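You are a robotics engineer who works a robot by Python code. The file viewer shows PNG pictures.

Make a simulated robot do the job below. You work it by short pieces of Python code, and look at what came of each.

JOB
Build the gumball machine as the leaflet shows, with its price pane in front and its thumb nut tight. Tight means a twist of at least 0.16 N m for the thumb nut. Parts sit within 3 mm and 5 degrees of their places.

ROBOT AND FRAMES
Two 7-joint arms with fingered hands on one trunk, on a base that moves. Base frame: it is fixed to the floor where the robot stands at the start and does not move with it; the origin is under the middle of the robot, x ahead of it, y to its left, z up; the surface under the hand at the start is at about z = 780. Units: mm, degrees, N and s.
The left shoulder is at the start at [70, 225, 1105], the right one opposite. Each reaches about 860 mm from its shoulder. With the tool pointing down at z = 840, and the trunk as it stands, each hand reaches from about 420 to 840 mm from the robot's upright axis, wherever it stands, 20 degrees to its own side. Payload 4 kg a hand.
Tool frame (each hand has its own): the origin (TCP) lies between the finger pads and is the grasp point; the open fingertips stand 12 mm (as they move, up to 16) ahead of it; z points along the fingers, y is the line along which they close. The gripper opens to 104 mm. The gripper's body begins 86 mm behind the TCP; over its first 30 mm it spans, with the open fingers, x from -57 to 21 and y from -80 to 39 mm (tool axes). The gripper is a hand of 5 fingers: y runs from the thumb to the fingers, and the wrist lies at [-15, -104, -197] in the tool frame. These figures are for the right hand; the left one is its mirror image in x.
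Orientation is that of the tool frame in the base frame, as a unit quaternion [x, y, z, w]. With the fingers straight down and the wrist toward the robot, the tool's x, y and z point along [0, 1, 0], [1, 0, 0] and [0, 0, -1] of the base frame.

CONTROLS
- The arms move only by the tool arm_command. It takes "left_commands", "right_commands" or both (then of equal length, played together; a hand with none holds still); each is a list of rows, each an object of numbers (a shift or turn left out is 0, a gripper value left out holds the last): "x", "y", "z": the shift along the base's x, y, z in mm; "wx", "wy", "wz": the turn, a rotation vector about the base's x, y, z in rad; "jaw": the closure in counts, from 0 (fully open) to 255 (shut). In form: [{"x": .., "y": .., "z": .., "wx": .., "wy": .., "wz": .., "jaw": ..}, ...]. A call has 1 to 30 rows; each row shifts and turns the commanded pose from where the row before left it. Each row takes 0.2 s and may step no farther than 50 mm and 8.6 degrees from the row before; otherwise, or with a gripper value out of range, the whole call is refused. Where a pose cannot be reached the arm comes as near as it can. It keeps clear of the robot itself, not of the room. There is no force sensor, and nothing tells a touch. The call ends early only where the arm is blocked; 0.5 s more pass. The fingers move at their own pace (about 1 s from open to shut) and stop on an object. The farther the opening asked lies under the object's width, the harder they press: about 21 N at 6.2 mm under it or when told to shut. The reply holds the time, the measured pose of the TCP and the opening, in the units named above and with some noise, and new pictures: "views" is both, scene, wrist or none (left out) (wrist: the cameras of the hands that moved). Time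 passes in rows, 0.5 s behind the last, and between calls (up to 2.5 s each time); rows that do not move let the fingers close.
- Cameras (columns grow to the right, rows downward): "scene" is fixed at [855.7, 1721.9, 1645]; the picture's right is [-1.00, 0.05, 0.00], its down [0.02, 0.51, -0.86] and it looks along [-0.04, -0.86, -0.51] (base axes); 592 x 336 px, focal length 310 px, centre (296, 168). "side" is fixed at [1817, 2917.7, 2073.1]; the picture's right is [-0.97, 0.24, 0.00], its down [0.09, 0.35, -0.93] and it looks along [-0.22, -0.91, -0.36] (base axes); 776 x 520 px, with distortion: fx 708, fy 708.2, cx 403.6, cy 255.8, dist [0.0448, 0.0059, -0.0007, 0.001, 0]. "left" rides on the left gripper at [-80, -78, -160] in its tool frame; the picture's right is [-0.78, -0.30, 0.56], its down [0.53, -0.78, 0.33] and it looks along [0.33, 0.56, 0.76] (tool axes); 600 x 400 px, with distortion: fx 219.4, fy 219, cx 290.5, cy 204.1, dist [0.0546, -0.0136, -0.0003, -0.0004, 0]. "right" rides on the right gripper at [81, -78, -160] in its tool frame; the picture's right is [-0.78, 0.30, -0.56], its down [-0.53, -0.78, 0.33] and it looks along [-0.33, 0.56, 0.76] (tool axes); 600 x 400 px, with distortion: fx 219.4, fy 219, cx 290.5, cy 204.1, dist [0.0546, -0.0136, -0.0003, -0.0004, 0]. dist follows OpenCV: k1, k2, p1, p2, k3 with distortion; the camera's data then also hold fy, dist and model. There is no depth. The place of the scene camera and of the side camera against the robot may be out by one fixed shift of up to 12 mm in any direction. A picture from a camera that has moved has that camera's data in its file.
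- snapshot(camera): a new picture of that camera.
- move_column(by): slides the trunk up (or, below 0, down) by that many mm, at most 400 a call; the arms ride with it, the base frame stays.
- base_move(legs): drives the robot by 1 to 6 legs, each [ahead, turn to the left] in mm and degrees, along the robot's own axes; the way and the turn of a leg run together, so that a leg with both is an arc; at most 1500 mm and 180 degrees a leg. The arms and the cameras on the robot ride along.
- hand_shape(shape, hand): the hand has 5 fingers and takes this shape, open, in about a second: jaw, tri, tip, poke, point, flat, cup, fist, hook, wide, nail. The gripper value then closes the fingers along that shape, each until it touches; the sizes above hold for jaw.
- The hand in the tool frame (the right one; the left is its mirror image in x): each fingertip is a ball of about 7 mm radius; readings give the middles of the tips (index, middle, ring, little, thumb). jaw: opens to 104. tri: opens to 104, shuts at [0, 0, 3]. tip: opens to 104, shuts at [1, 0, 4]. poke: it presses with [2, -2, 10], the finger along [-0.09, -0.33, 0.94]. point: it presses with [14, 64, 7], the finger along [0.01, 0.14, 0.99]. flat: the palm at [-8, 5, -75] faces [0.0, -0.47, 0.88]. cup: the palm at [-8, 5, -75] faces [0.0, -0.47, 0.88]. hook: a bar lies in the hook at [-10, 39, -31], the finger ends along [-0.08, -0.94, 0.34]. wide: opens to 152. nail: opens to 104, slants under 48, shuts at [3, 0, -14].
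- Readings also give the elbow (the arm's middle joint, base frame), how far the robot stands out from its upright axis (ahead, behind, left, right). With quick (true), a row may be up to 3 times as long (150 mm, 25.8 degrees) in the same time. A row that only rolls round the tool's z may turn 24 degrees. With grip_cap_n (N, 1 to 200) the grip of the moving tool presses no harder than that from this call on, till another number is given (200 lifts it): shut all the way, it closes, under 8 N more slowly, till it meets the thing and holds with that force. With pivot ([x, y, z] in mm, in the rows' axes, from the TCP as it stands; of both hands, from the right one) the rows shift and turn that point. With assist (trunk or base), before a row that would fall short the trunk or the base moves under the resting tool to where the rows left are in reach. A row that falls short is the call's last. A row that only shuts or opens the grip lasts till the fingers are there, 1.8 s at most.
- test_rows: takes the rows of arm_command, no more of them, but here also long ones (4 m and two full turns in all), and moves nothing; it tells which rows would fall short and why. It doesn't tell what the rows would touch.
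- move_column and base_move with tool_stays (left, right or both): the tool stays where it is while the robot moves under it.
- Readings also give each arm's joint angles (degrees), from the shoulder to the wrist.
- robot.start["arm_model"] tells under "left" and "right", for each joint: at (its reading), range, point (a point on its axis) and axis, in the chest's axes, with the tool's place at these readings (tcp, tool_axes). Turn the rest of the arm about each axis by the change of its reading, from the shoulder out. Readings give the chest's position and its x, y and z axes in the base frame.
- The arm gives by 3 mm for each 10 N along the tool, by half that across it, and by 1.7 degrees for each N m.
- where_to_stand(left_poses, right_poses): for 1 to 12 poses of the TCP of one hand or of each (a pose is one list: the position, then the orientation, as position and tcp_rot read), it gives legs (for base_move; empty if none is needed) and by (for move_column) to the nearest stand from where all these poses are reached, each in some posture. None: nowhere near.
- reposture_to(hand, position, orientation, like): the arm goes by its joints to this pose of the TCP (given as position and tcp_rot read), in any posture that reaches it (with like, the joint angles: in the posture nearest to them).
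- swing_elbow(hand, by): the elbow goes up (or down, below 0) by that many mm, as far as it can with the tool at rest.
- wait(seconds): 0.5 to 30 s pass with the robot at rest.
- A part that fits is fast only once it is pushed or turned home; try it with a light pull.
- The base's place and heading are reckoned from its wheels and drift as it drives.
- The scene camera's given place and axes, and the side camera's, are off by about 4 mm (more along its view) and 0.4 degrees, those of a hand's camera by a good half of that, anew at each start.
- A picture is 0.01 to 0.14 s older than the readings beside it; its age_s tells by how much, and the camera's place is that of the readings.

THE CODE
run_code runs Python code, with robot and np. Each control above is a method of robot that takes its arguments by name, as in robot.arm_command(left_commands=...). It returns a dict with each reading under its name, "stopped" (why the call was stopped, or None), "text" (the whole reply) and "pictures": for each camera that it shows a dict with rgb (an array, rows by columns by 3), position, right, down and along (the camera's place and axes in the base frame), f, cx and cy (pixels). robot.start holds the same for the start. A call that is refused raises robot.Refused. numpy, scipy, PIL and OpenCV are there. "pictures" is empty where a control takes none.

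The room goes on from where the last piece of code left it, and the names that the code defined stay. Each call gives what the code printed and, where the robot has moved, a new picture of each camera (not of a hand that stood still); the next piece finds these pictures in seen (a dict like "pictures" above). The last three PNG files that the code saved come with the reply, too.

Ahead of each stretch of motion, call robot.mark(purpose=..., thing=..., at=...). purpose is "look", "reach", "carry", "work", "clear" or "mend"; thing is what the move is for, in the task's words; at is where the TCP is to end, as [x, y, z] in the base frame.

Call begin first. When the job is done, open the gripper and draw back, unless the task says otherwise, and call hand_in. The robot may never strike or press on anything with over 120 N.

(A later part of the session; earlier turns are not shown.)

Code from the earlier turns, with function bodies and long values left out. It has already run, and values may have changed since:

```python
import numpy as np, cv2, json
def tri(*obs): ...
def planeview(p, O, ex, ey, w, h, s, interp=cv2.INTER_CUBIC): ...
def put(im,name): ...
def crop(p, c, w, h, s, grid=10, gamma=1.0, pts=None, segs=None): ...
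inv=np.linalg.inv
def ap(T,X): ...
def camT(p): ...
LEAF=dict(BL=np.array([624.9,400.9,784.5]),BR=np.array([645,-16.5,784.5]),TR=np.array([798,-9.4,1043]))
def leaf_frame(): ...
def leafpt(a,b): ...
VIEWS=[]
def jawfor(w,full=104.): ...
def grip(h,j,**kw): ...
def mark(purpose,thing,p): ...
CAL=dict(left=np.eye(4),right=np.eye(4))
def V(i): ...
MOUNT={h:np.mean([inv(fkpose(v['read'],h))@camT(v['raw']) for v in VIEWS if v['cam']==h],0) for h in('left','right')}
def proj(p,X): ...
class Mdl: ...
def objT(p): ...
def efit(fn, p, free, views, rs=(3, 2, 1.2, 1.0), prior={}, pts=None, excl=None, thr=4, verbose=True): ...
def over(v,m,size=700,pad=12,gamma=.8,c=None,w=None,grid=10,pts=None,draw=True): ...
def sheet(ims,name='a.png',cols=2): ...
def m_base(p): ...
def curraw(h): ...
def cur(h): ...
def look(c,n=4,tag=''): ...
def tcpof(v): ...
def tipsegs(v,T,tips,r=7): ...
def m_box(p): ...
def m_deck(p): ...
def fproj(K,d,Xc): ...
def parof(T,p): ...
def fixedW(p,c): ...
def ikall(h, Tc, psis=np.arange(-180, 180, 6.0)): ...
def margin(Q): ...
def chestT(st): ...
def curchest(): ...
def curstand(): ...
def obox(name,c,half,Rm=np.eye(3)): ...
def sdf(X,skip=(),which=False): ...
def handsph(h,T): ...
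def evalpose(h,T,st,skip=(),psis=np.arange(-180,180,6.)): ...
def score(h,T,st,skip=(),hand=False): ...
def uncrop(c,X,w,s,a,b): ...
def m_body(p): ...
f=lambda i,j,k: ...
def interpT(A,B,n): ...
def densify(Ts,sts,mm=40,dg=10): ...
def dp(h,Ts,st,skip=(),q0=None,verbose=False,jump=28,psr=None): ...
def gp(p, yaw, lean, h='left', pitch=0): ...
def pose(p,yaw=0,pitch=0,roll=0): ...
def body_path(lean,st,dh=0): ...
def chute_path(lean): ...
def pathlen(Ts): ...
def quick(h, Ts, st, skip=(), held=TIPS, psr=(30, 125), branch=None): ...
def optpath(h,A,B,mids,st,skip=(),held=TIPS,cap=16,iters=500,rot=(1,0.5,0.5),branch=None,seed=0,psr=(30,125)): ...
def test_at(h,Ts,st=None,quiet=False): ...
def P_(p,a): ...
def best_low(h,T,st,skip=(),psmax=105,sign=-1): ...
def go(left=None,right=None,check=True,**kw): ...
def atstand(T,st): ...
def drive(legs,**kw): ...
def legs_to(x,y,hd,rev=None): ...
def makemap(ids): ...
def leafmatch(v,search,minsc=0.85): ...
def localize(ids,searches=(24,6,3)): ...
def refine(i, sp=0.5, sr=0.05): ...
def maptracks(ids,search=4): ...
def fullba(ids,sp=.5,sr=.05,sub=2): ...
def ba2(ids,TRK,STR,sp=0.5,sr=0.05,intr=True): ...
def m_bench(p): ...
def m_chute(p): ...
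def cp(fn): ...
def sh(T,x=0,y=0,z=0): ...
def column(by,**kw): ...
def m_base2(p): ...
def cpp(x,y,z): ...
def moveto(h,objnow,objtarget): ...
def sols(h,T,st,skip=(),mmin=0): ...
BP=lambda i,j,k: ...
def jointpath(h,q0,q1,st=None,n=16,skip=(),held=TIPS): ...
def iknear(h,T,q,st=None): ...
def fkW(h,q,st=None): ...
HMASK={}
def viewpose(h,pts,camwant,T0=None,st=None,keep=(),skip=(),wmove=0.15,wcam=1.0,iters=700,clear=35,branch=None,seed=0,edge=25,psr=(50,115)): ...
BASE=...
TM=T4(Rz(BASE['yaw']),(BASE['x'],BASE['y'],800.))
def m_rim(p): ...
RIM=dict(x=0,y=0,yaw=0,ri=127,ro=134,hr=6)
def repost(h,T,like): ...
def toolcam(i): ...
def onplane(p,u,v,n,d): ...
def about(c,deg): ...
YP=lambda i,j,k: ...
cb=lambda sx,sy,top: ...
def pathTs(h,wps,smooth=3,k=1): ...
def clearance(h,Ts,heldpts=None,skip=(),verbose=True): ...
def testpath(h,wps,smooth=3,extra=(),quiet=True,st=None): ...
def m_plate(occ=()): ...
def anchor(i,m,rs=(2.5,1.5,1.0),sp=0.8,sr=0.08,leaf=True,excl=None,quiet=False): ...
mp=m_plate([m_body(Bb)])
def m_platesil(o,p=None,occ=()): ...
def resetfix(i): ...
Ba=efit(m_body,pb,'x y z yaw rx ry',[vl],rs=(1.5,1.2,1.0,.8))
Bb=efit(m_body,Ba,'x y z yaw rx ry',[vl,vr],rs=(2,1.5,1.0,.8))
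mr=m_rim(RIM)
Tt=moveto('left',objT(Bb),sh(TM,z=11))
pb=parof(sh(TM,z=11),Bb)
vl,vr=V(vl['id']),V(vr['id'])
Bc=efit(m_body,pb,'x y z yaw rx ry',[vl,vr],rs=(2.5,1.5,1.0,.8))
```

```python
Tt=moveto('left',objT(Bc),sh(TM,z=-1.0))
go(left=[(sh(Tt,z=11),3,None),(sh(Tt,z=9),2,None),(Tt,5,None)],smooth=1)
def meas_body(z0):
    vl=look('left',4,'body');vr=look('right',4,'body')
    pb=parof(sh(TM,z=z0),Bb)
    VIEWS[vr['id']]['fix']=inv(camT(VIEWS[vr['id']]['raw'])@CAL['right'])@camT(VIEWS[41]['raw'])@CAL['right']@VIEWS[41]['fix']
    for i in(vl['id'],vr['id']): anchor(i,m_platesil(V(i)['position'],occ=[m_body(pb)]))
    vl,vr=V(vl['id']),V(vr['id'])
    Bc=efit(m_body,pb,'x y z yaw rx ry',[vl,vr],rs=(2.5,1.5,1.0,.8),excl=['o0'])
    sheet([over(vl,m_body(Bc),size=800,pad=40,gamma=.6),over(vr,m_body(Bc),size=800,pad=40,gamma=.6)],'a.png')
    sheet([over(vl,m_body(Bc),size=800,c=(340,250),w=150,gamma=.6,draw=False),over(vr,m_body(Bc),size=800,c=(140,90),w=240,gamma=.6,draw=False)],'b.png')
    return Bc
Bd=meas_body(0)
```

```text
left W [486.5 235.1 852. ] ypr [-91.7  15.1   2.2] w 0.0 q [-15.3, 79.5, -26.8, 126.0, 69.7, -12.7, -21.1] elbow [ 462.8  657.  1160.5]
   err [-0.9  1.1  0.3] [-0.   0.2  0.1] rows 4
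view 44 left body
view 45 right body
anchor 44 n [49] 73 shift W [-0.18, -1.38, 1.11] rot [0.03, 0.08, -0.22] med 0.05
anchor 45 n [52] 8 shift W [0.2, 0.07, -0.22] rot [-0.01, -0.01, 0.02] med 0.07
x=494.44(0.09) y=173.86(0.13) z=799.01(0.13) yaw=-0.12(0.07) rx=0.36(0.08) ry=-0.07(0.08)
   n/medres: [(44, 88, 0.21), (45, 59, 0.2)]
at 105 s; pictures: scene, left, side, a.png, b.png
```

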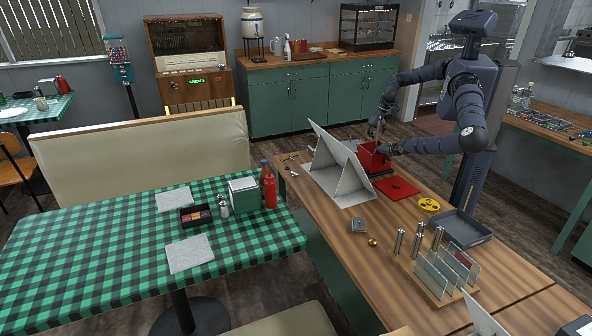

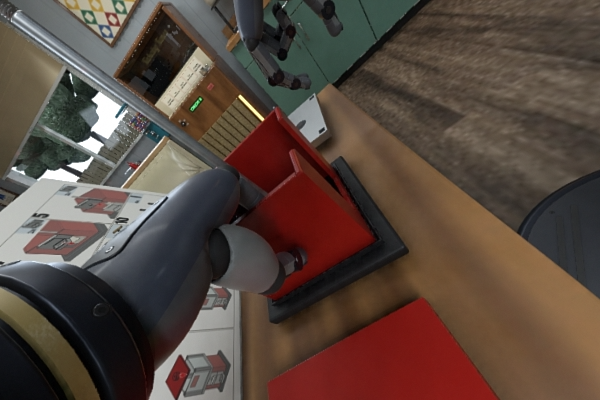

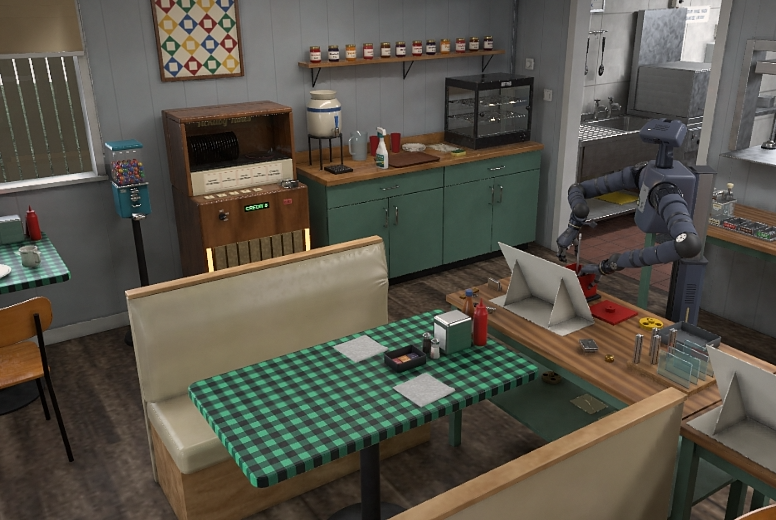

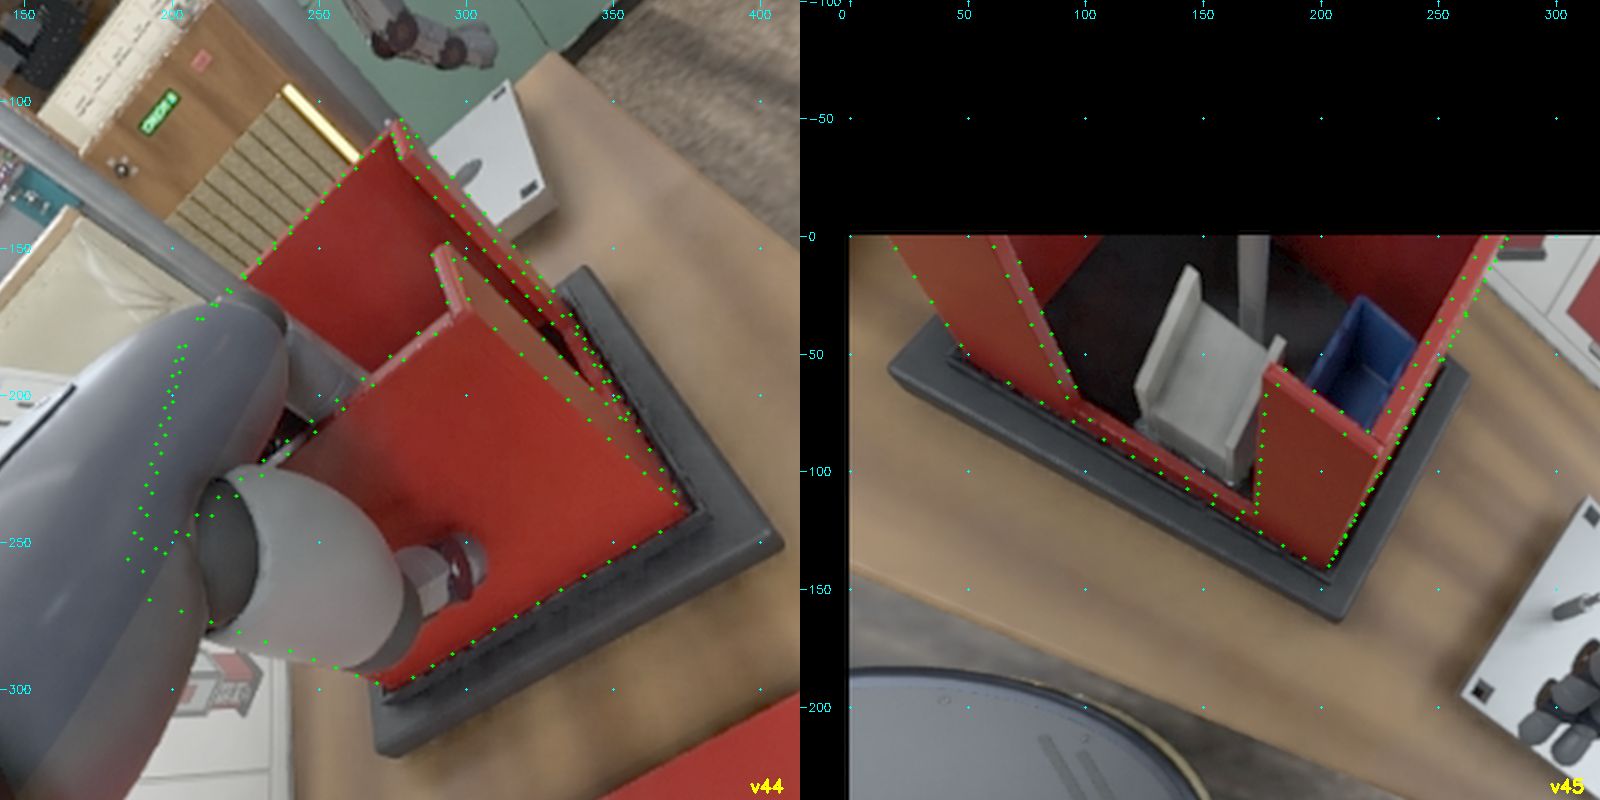

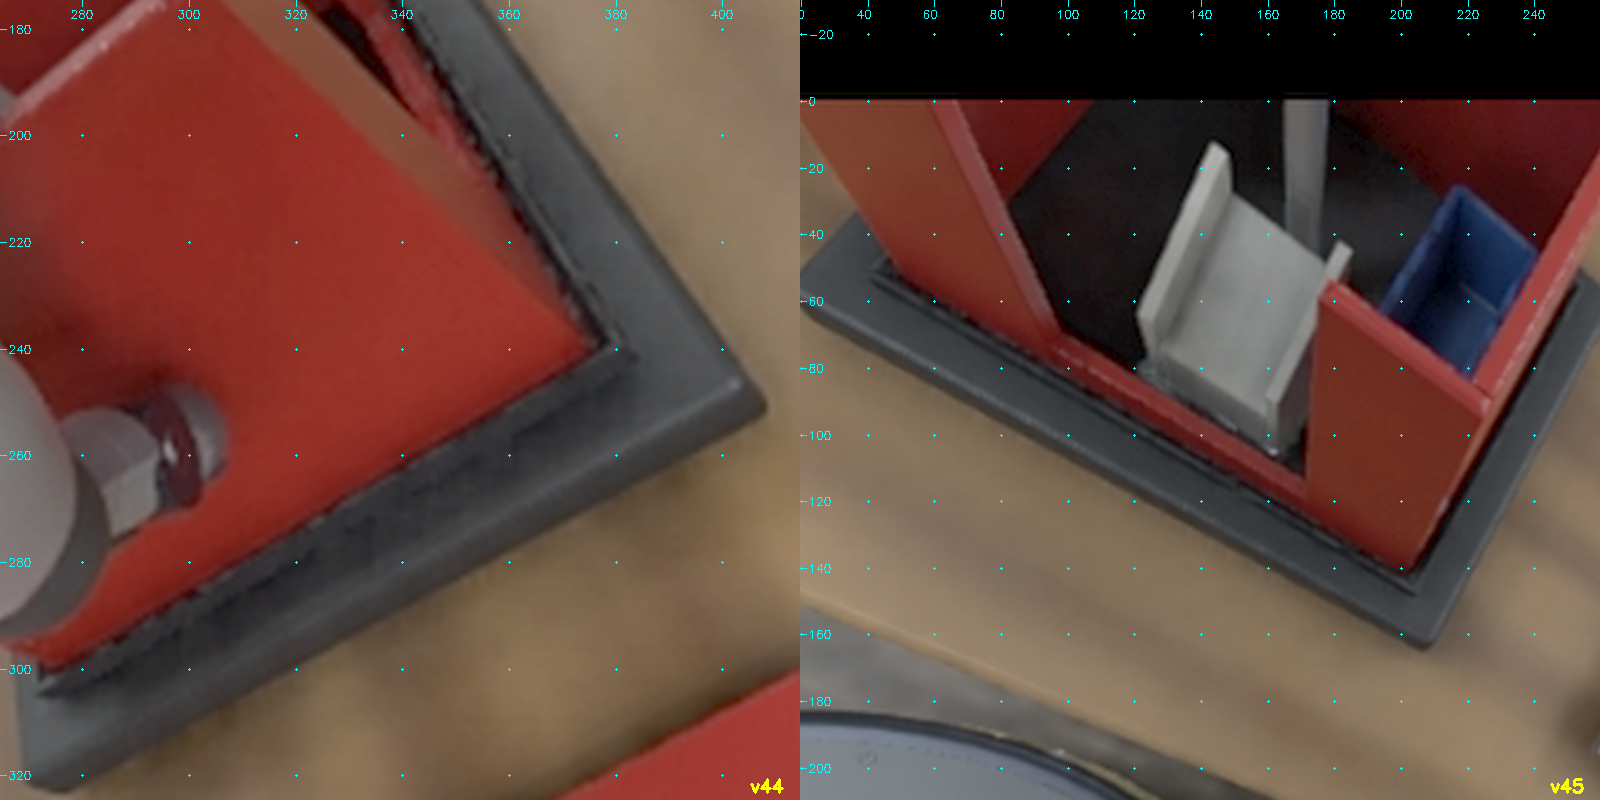

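```python
Tn=sh(cur('left'),z=-2)
go(left=[(Tn,2,None)],smooth=1)
mark('clear','red body',sh(Tn,z=90))
grip('left',jawfor(24))
Be=meas_body(-1)
```

```text
left W [487.  234.7 849.8] ypr [-91.7  15.1   2.3] w 0.0 q [-14.9, 79.4, -27.4, 125.6, 70.6, -12.6, -22.2] elbow [ 462.3  657.4 1161.5]
   err [ 0.5 -0.4 -0.1] [-0.  -0.  -0.1] rows 1
left W [487.2 234.7 849.6] ypr [-91.7  15.1   2.2] w 25.0 q [-14.7, 79.3, -27.6, 125.5, 70.8, -12.6, -22.4] elbow [ 462.3  657.4 1161.5]
   tips [[-5.1, 18.9, 3.5], [10.9, 19.1, 4.2], [27.0, 20.3, 1.0], [43.6, 21.9, -13.1], [0.4, -20.1, 2.3]]
view 46 left body
view 47 right body
anchor 46 n [49] 72 shift W [-0.48, -0.67, 1.68] rot [0.03, 0.05, -0.24] med 0.05
anchor 47 n [52] 8 shift W [-0.14, 0.12, 0.02] rot [-0.01, -0.02, 0.01] med 0.07
x=494.22(0.09) y=174.44(0.13) z=797.56(0.12) yaw=-0.07(0.05) rx=-0.10(0.07) ry=0.01(0.07)
   n/medres: [(46, 90, 0.16), (47, 59, 0.27)]
at 107 s; pictures: scene, left, side, a.png, b.png
```

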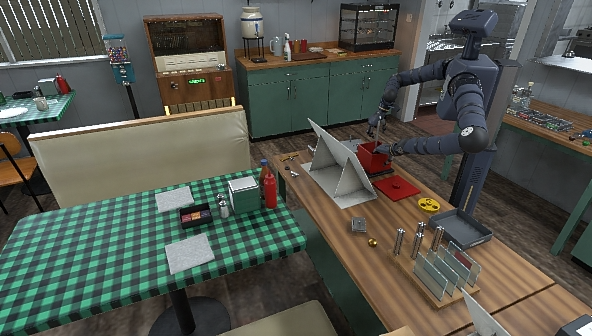

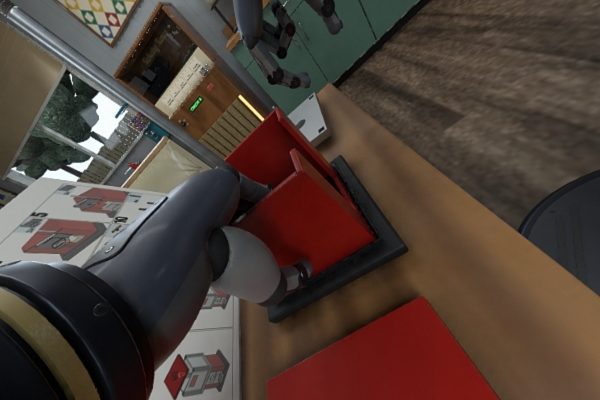

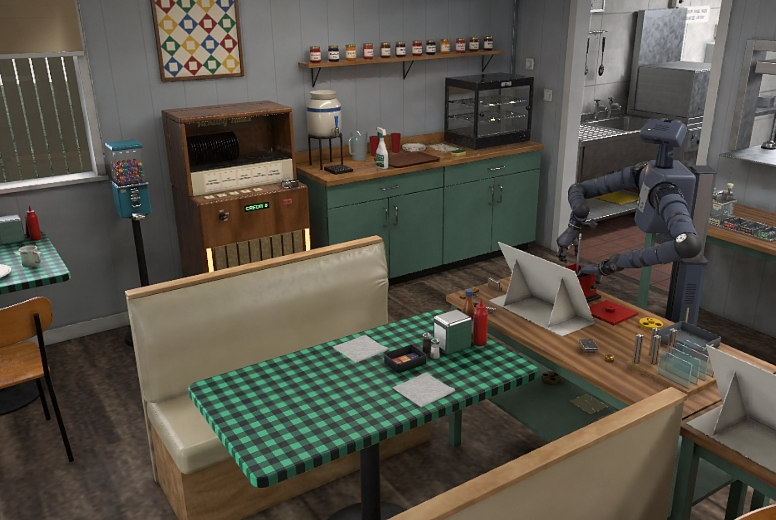

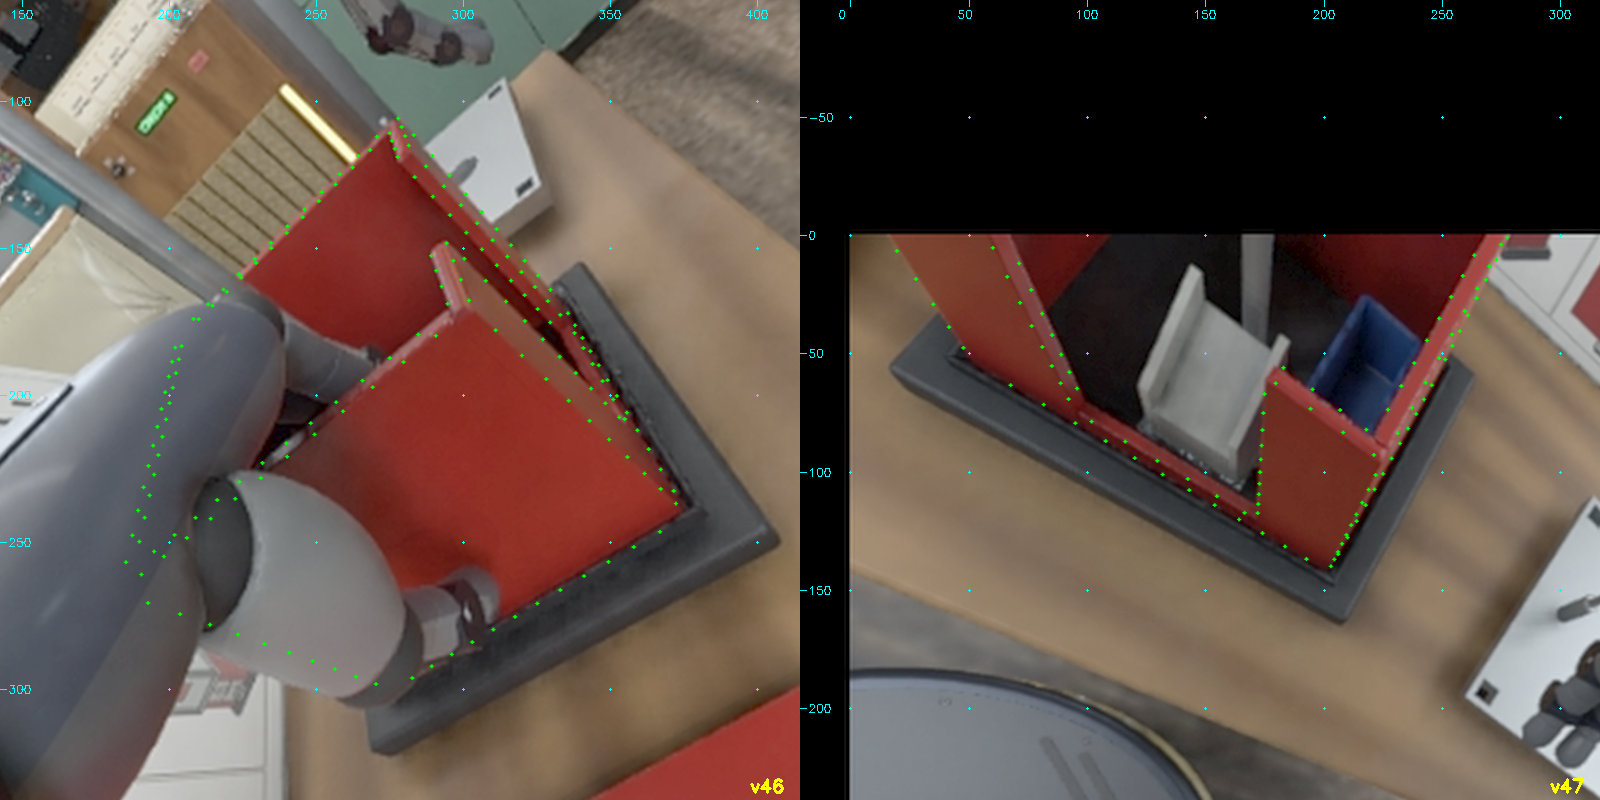

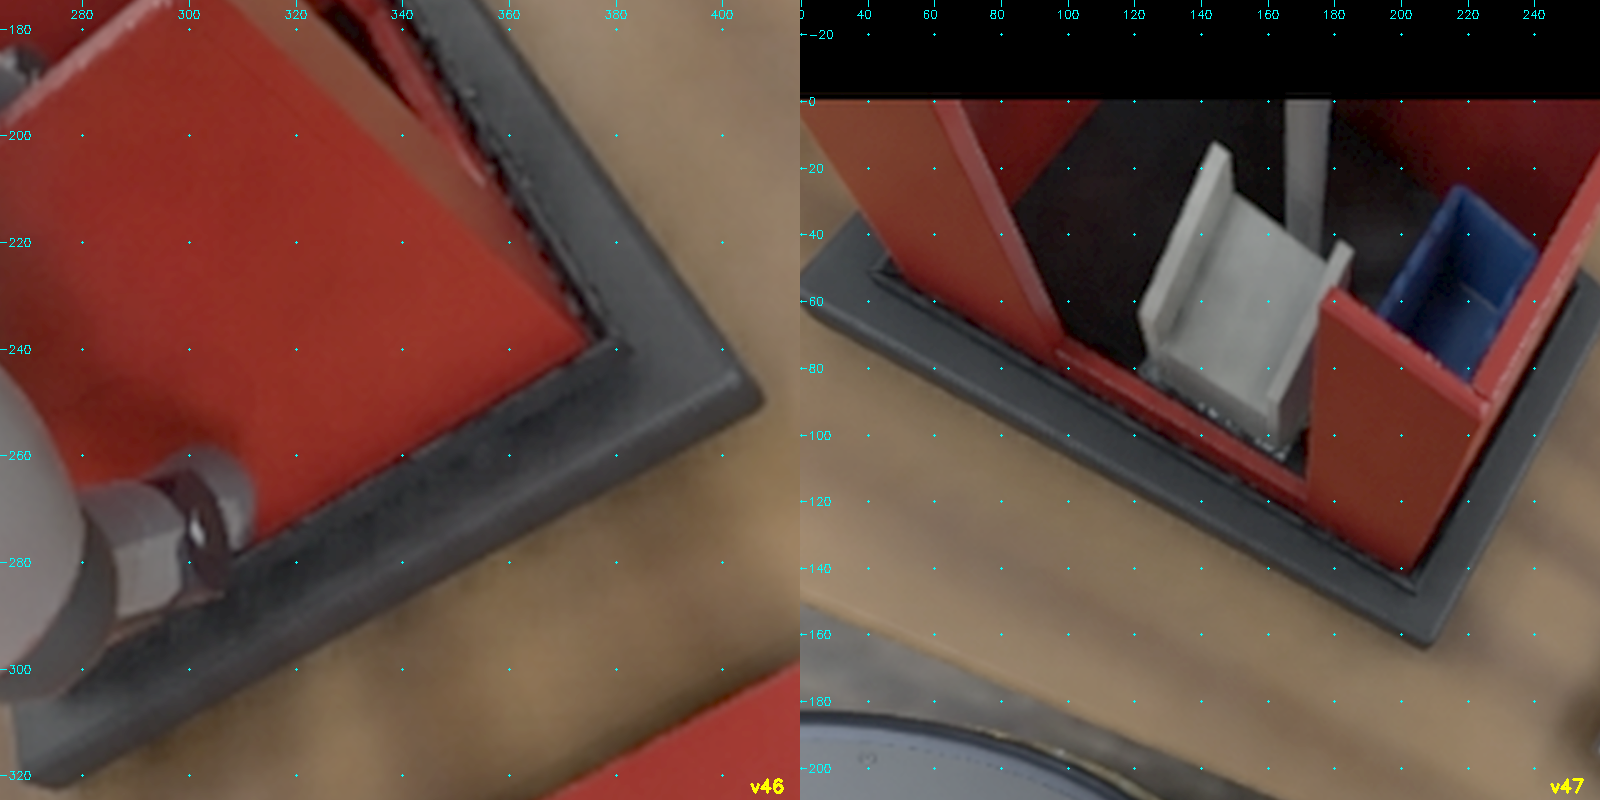

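```python
BODYF=dict(Be)
def around(i,P,mm=60,size=530,gamma=.8,pts=None,segs=None):
    v=V(i) if isinstance(i,int) else i;P=np.array(P,float);c=proj(v,P)[0];d=(P-v['position'])@v['along']
    e=np.abs(proj(v,P+mm*np.array([v['right'],v['down']]))-c).max();w=int(2*e)//2*2+2
    im=crop(v,c,w,w,size/w,grid=5 if w<50 else 10 if w<130 else 20,gamma=gamma,pts=pts,segs=segs);im=cv2.copyMakeBorder(im,0,size-im.shape[0],0,size-im.shape[1],0)
    cv2.putText(im,'v%s %s'%(v.get('id'),v['position'].round().astype(int).tolist()),(5,size-8),0,.5,(255,255,0),1);return im
def seeing(P,maxd=500,m=10):
    o=[]
    for i in range(len(VIEWS)):
        if VIEWS[i]['cam'] not in('left','right'):continue
        v=V(i);P=np.array(P,float);d=P-v['position']
        if d@v['along']<0.45*np.linalg.norm(d) or np.linalg.norm(d)>maxd:continue
        q=proj(v,P)[0]
        if m<q[0]<600-m and m<q[1]<400-m and HMASK[VIEWS[i]['cam']][int(q[1]),int(q[0])]>0:o.append((i,int(np.linalg.norm(d))))
    return o
print(seeing((820,548,800)));print(seeing((731,-93,805)))
sheet([around(i,(820,548,795),50) for i in(31,32,33,34,35,37,38,28,19)],'a.png',3)
sheet([around(i,(725,-93,805),55) for i in(3,5,8,9,30,13,14,15,16)],'b.png',3)
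```

```text
[(13, 427), (28, 492), (31, 422), (32, 303), (33, 306), (34, 345), (35, 354), (36, 354), (37, 349), (38, 361)]
[(3, 448), (5, 315), (8, 298), (9, 286), (12, 485)]
at 107 s; pictures: a.png, b.png
```

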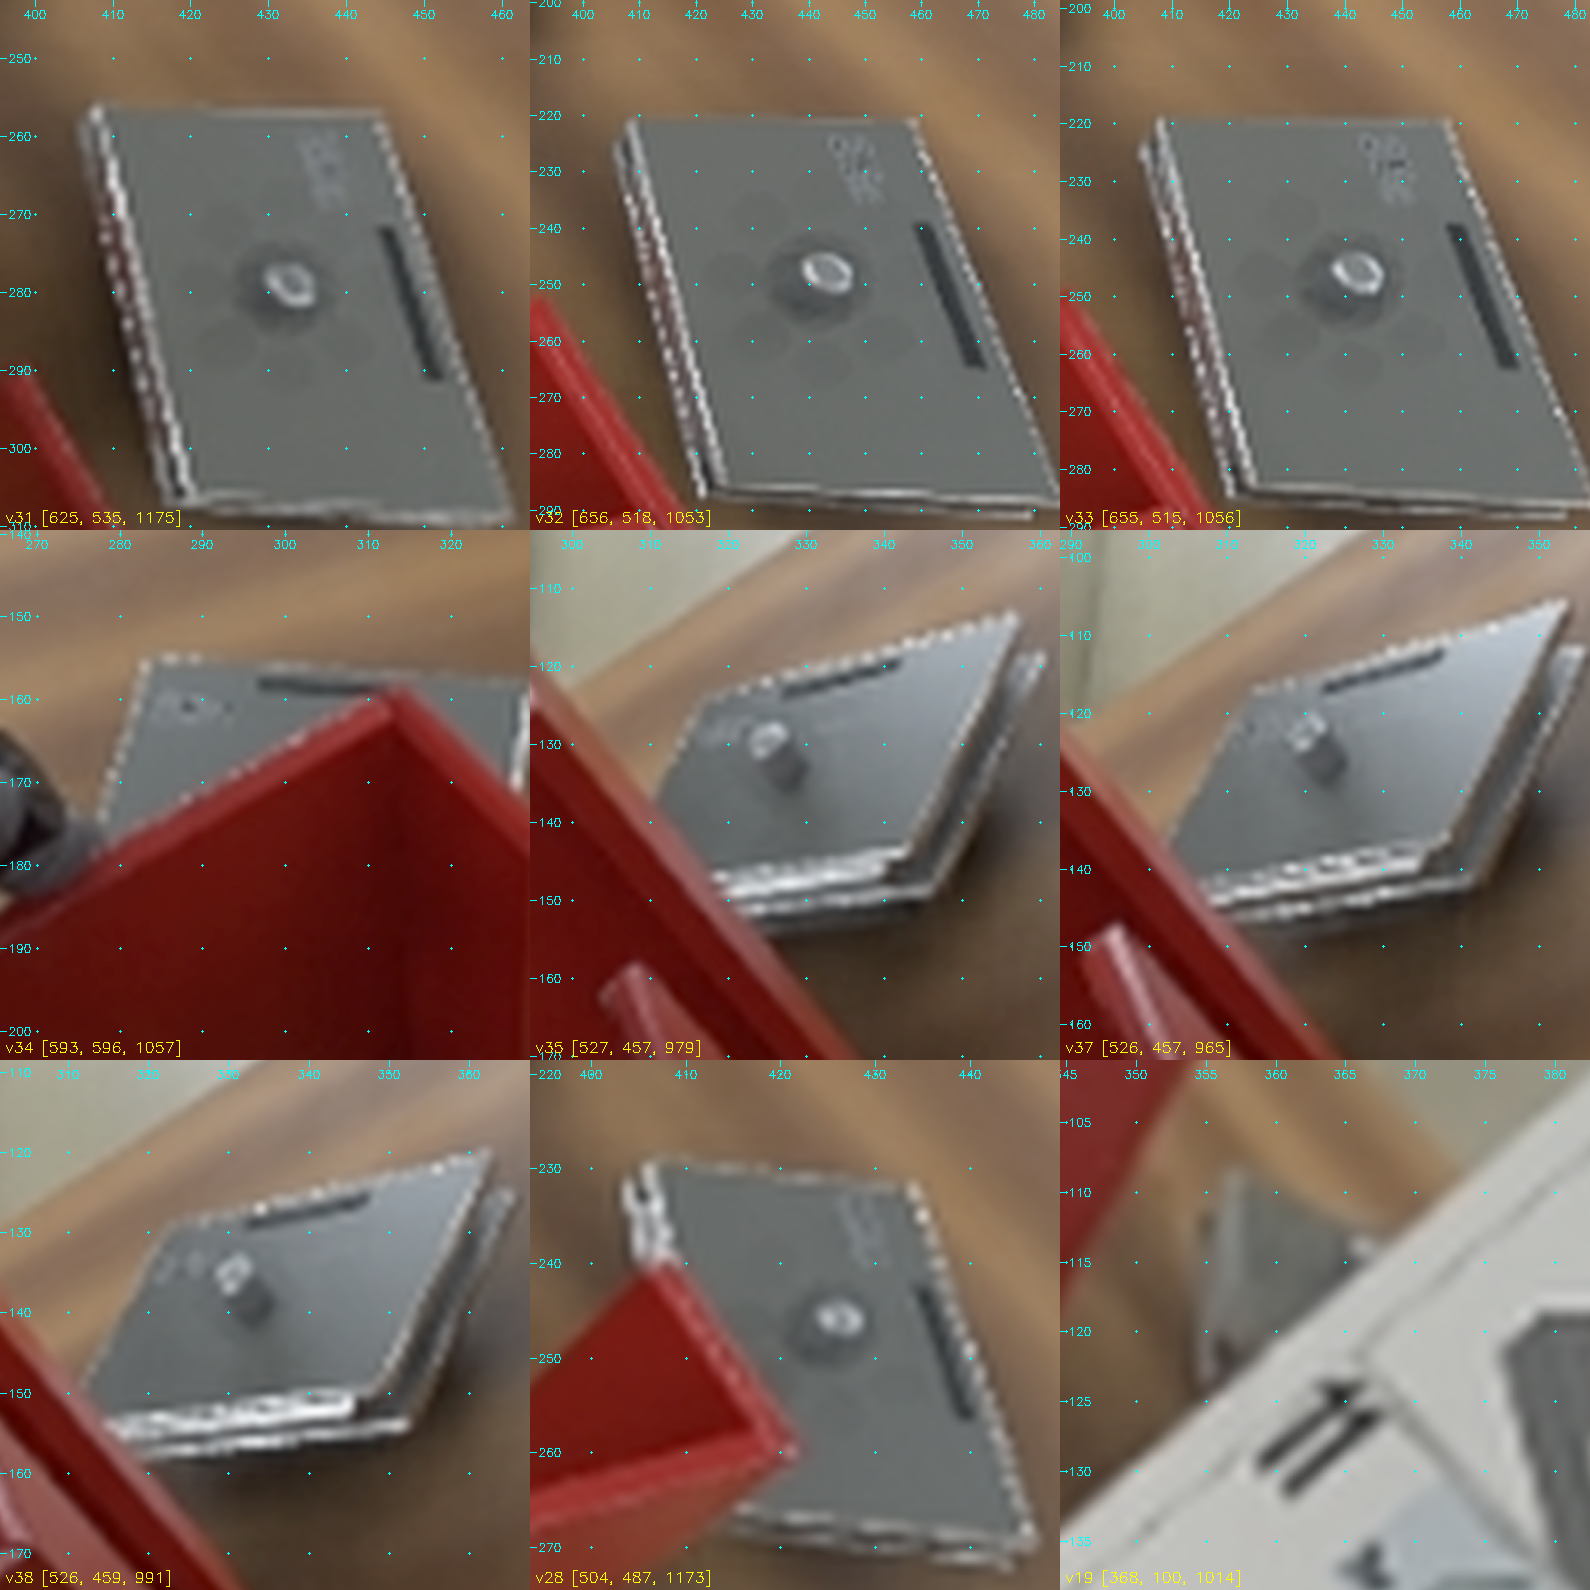

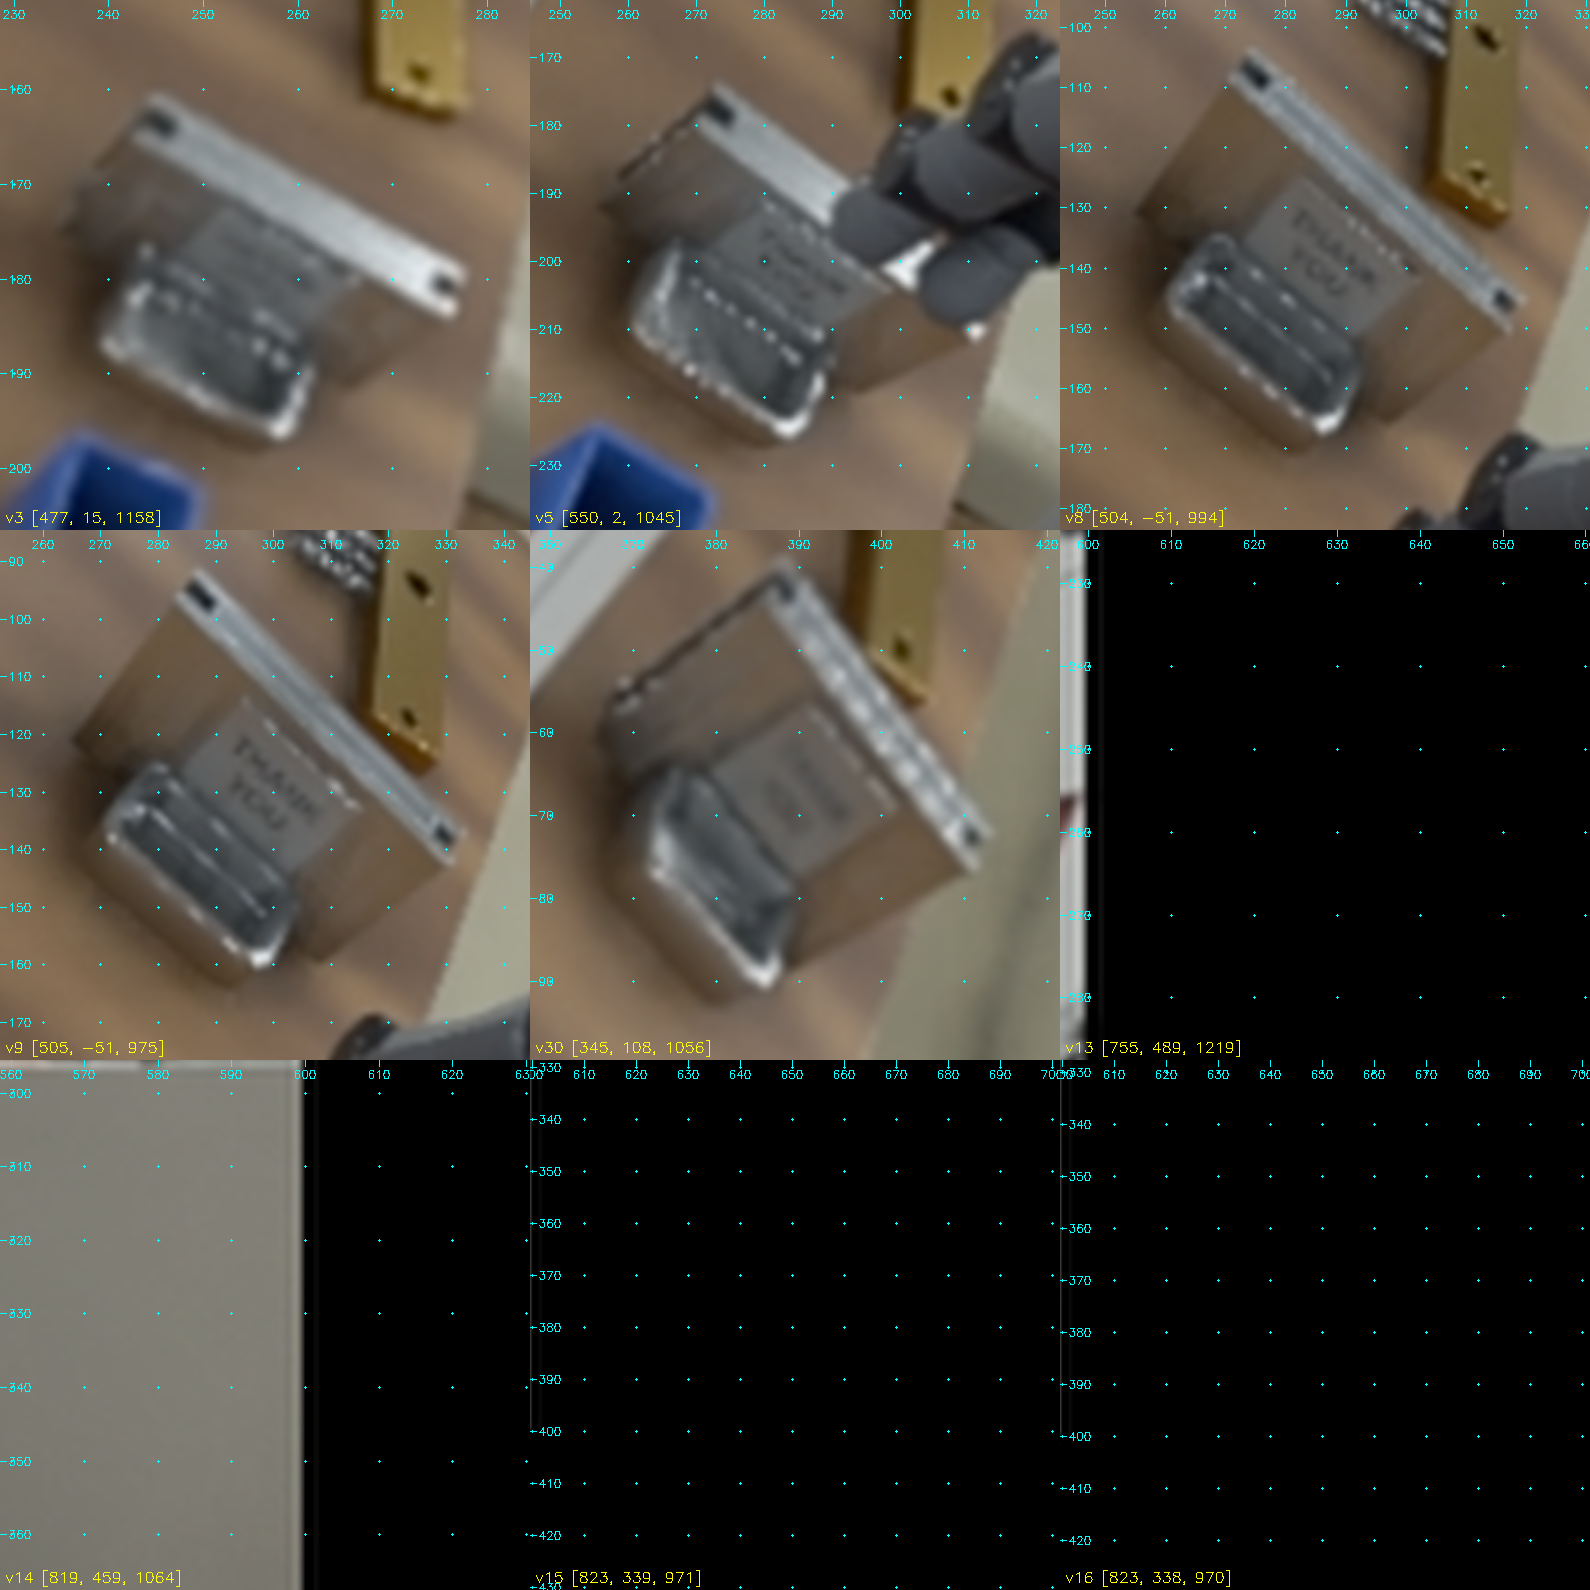

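```python
print('coin plate')
for nm,ob in dict(TL=[(31,407.8,256.3),(32,408,220.5),(33,408,219)],
  topL=[(31,444.6,257),(32,458.7,220.8),(33,458,219.2),(34,293,155),(35,316,124.3),(37,313.3,116.5),(38,322.5,128.7)],
  topR=[(31,461.5,309),(35,357.2,113.2),(37,353.6,105.6),(38,362.7,119.7)],
  botR=[(31,419.5,306.5),(32,424.7,286),(33,424.2,283.8),(35,343,143.5),(37,338.5,136),(38,348.3,149.7)],
  botRback=[(32,421,287.5),(33,420.3,285),(35,346.5,149.5),(37,341.7,142),(38,352.3,154.3)],
  topRback=[(32,479,291.3),(33,478.3,288.8),(35,360.7,118.7),(37,356.2,111.7),(38,365.8,125)],
  spin=[(31,432.7,279),(32,443.6,247.7),(33,442.3,246),(35,325,129.2),(37,320.4,122.5),(38,330.7,135),(28,426.2,245.8)]).items():
    X,e=tri(*[(V(i),a,b) for i,a,b in ob]);print(nm,X.round(1),e)
print('cover')
for nm,ob in dict(TLf=[(3,242.3,164),(5,269.3,179.3),(8,270.3,108),(9,283,96),(30,385.8,42.5)],TLb=[(3,244.8,160.3),(5,272.8,174),(8,274.3,103.2),(9,287.5,91),(30,388,38.8)],
  TRf=[(3,276.2,184.3),(8,317,151),(9,331,142.7),(30,411.3,77)],TRb=[(3,277.8,179.5),(8,319.8,145.3),(9,333.5,137),(30,413.6,72.3)],
  BL=[(5,256,192),(8,255,131),(9,265,121),(30,366,59.5)],BR=[(5,293.5,219.5),(8,297,166),(9,307.5,160),(3,265,191.8)],
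  cupR=[(3,258.5,196.5),(5,283.8,225.5),(8,287,167.3),(9,298,160.2),(30,386,90.5)],cupL=[(3,239.2,187),(8,260.3,144.8),(9,270.7,137.3),(30,372,77)]).items():
    X,e=tri(*[(V(i),a,b) for i,a,b in ob]);print(nm,X.round(1),e)
# leaflet panels 4-6
print([ (i,V(i)['position'].round().tolist()) for i in (2,3,4,5,18,19,20)])
print(LEAF)
```

```text
coin plate
TL [809.1 586.4 805.6] [0.3, 0.2, 0.5]
topL [846.8 557.4 811.9] [5.1, 2.7, 2.9, 10.6, 3.9, 2.4, 2.1]
topR [819.  497.4 804.9] [0.1, 0.5, 1.5, 1.1]
botR [772.1 522.6 805.5] [0.3, 0.7, 1.3, 0.8, 1.1, 2.2]
botRback [773.1 523.2 794.1] [0.7, 0.9, 1.3, 0.5, 1.1]
topRback [817.5 496.9 795.9] [0.3, 0.9, 0.5, 0.5, 1.2]
spin [811.4 543.1 814.2] [0.3, 0.3, 0.5, 0.3, 1.2, 1.2, 0.3]
cover
TLf [727.1 -54.  823.3] [0.7, 0.8, 0.2, 0.9, 0.6]
TLb [736.6 -55.1 824.6] [0.1, 0.7, 0.2, 1.2, 0.7]
TRf [ 721.3 -128.6  825.1] [0.3, 0.4, 0.8, 0.2]
TRb [ 733.  -129.3  825.4] [0.5, 0.4, 0.4, 0.5]
BL [725.2 -55.1 782.6] [0.1, 0.8, 0.3, 1.1]
BR [ 722.3 -127.4  781.3] [0.2, 0.6, 0.7, 1.1]
cupR [ 696.9 -111.2  793.9] [0.3, 1.2, 0.4, 0.7, 0.4]
cupL [694.8 -69.7 796.2] [1.9, 1.9, 0.4, 3.3]
[(2, [434.0, 325.0, 1197.0]), (3, [477.0, 15.0, 1158.0]), (4, [464.0, 419.0, 1134.0]), (5, [550.0, 2.0, 1045.0]), (18, [429.0, 240.0, 1059.0]), (19, [368.0, 100.0, 1014.0]), (20, [446.0, 88.0, 1128.0])]
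{'BL': array([623.8, 400.8, 785.1]), 'BR': array([641.8, -16.6, 786.4]), 'TR': array([ 792.2,   -9.7, 1046.3])}
at 107 s; pictures: none, as the robot has not moved
```

```python
O,ex,u,Wl,Hl=leaf_frame()
def leafview(i,a0,a1,b0,b1,s=5):
    return planeview(V(i),O+ex*a0+u*b1,ex,-u,a1-a0,b1-b0,s)
# which views are nearest to the leaflet
for i in range(len(VIEWS)):
    if VIEWS[i]['cam'] in('left','right'):
        v=V(i);c=leafpt(Wl/2,Hl/2);print(i,VIEWS[i]['cam'][0],int(np.linalg.norm(v['position']-c)),end='; ')
put(leafview(5,0,Wl,0,Hl,3.6),'a.png');put(leafview(20,0,Wl,0,Hl,3.6),'b.png');put(leafview(18,0,Wl,0,Hl,3.6),'c.png')
```

```text
0 l 460; 1 r 504; 2 l 413; 3 r 380; 4 l 395; 5 r 281; 6 r 254; 7 l 394; 8 r 329; 9 r 325; 10 r 302; 11 l 460; 12 r 358; 13 l 424; 14 l 322; 15 l 191; 16 l 191; 17 l 554; 18 l 316; 19 l 366; 20 r 354; 21 l 349; 22 r 353; 23 r 353; 24 l 351; 25 r 353; 26 l 380; 27 r 296; 28 l 438; 29 r 297; 30 r 398; 31 l 434; 32 l 354; 33 l 352; 34 l 439; 35 l 324; 36 l 324; 37 l 322; 38 l 329; 39 l 496; 40 l 365; 41 r 397; 42 l 348; 43 r 397; 44 l 348; 45 r 397; 46 l 347; 47 r 397;
at 107 s; pictures: a.png, b.png, c.png
```

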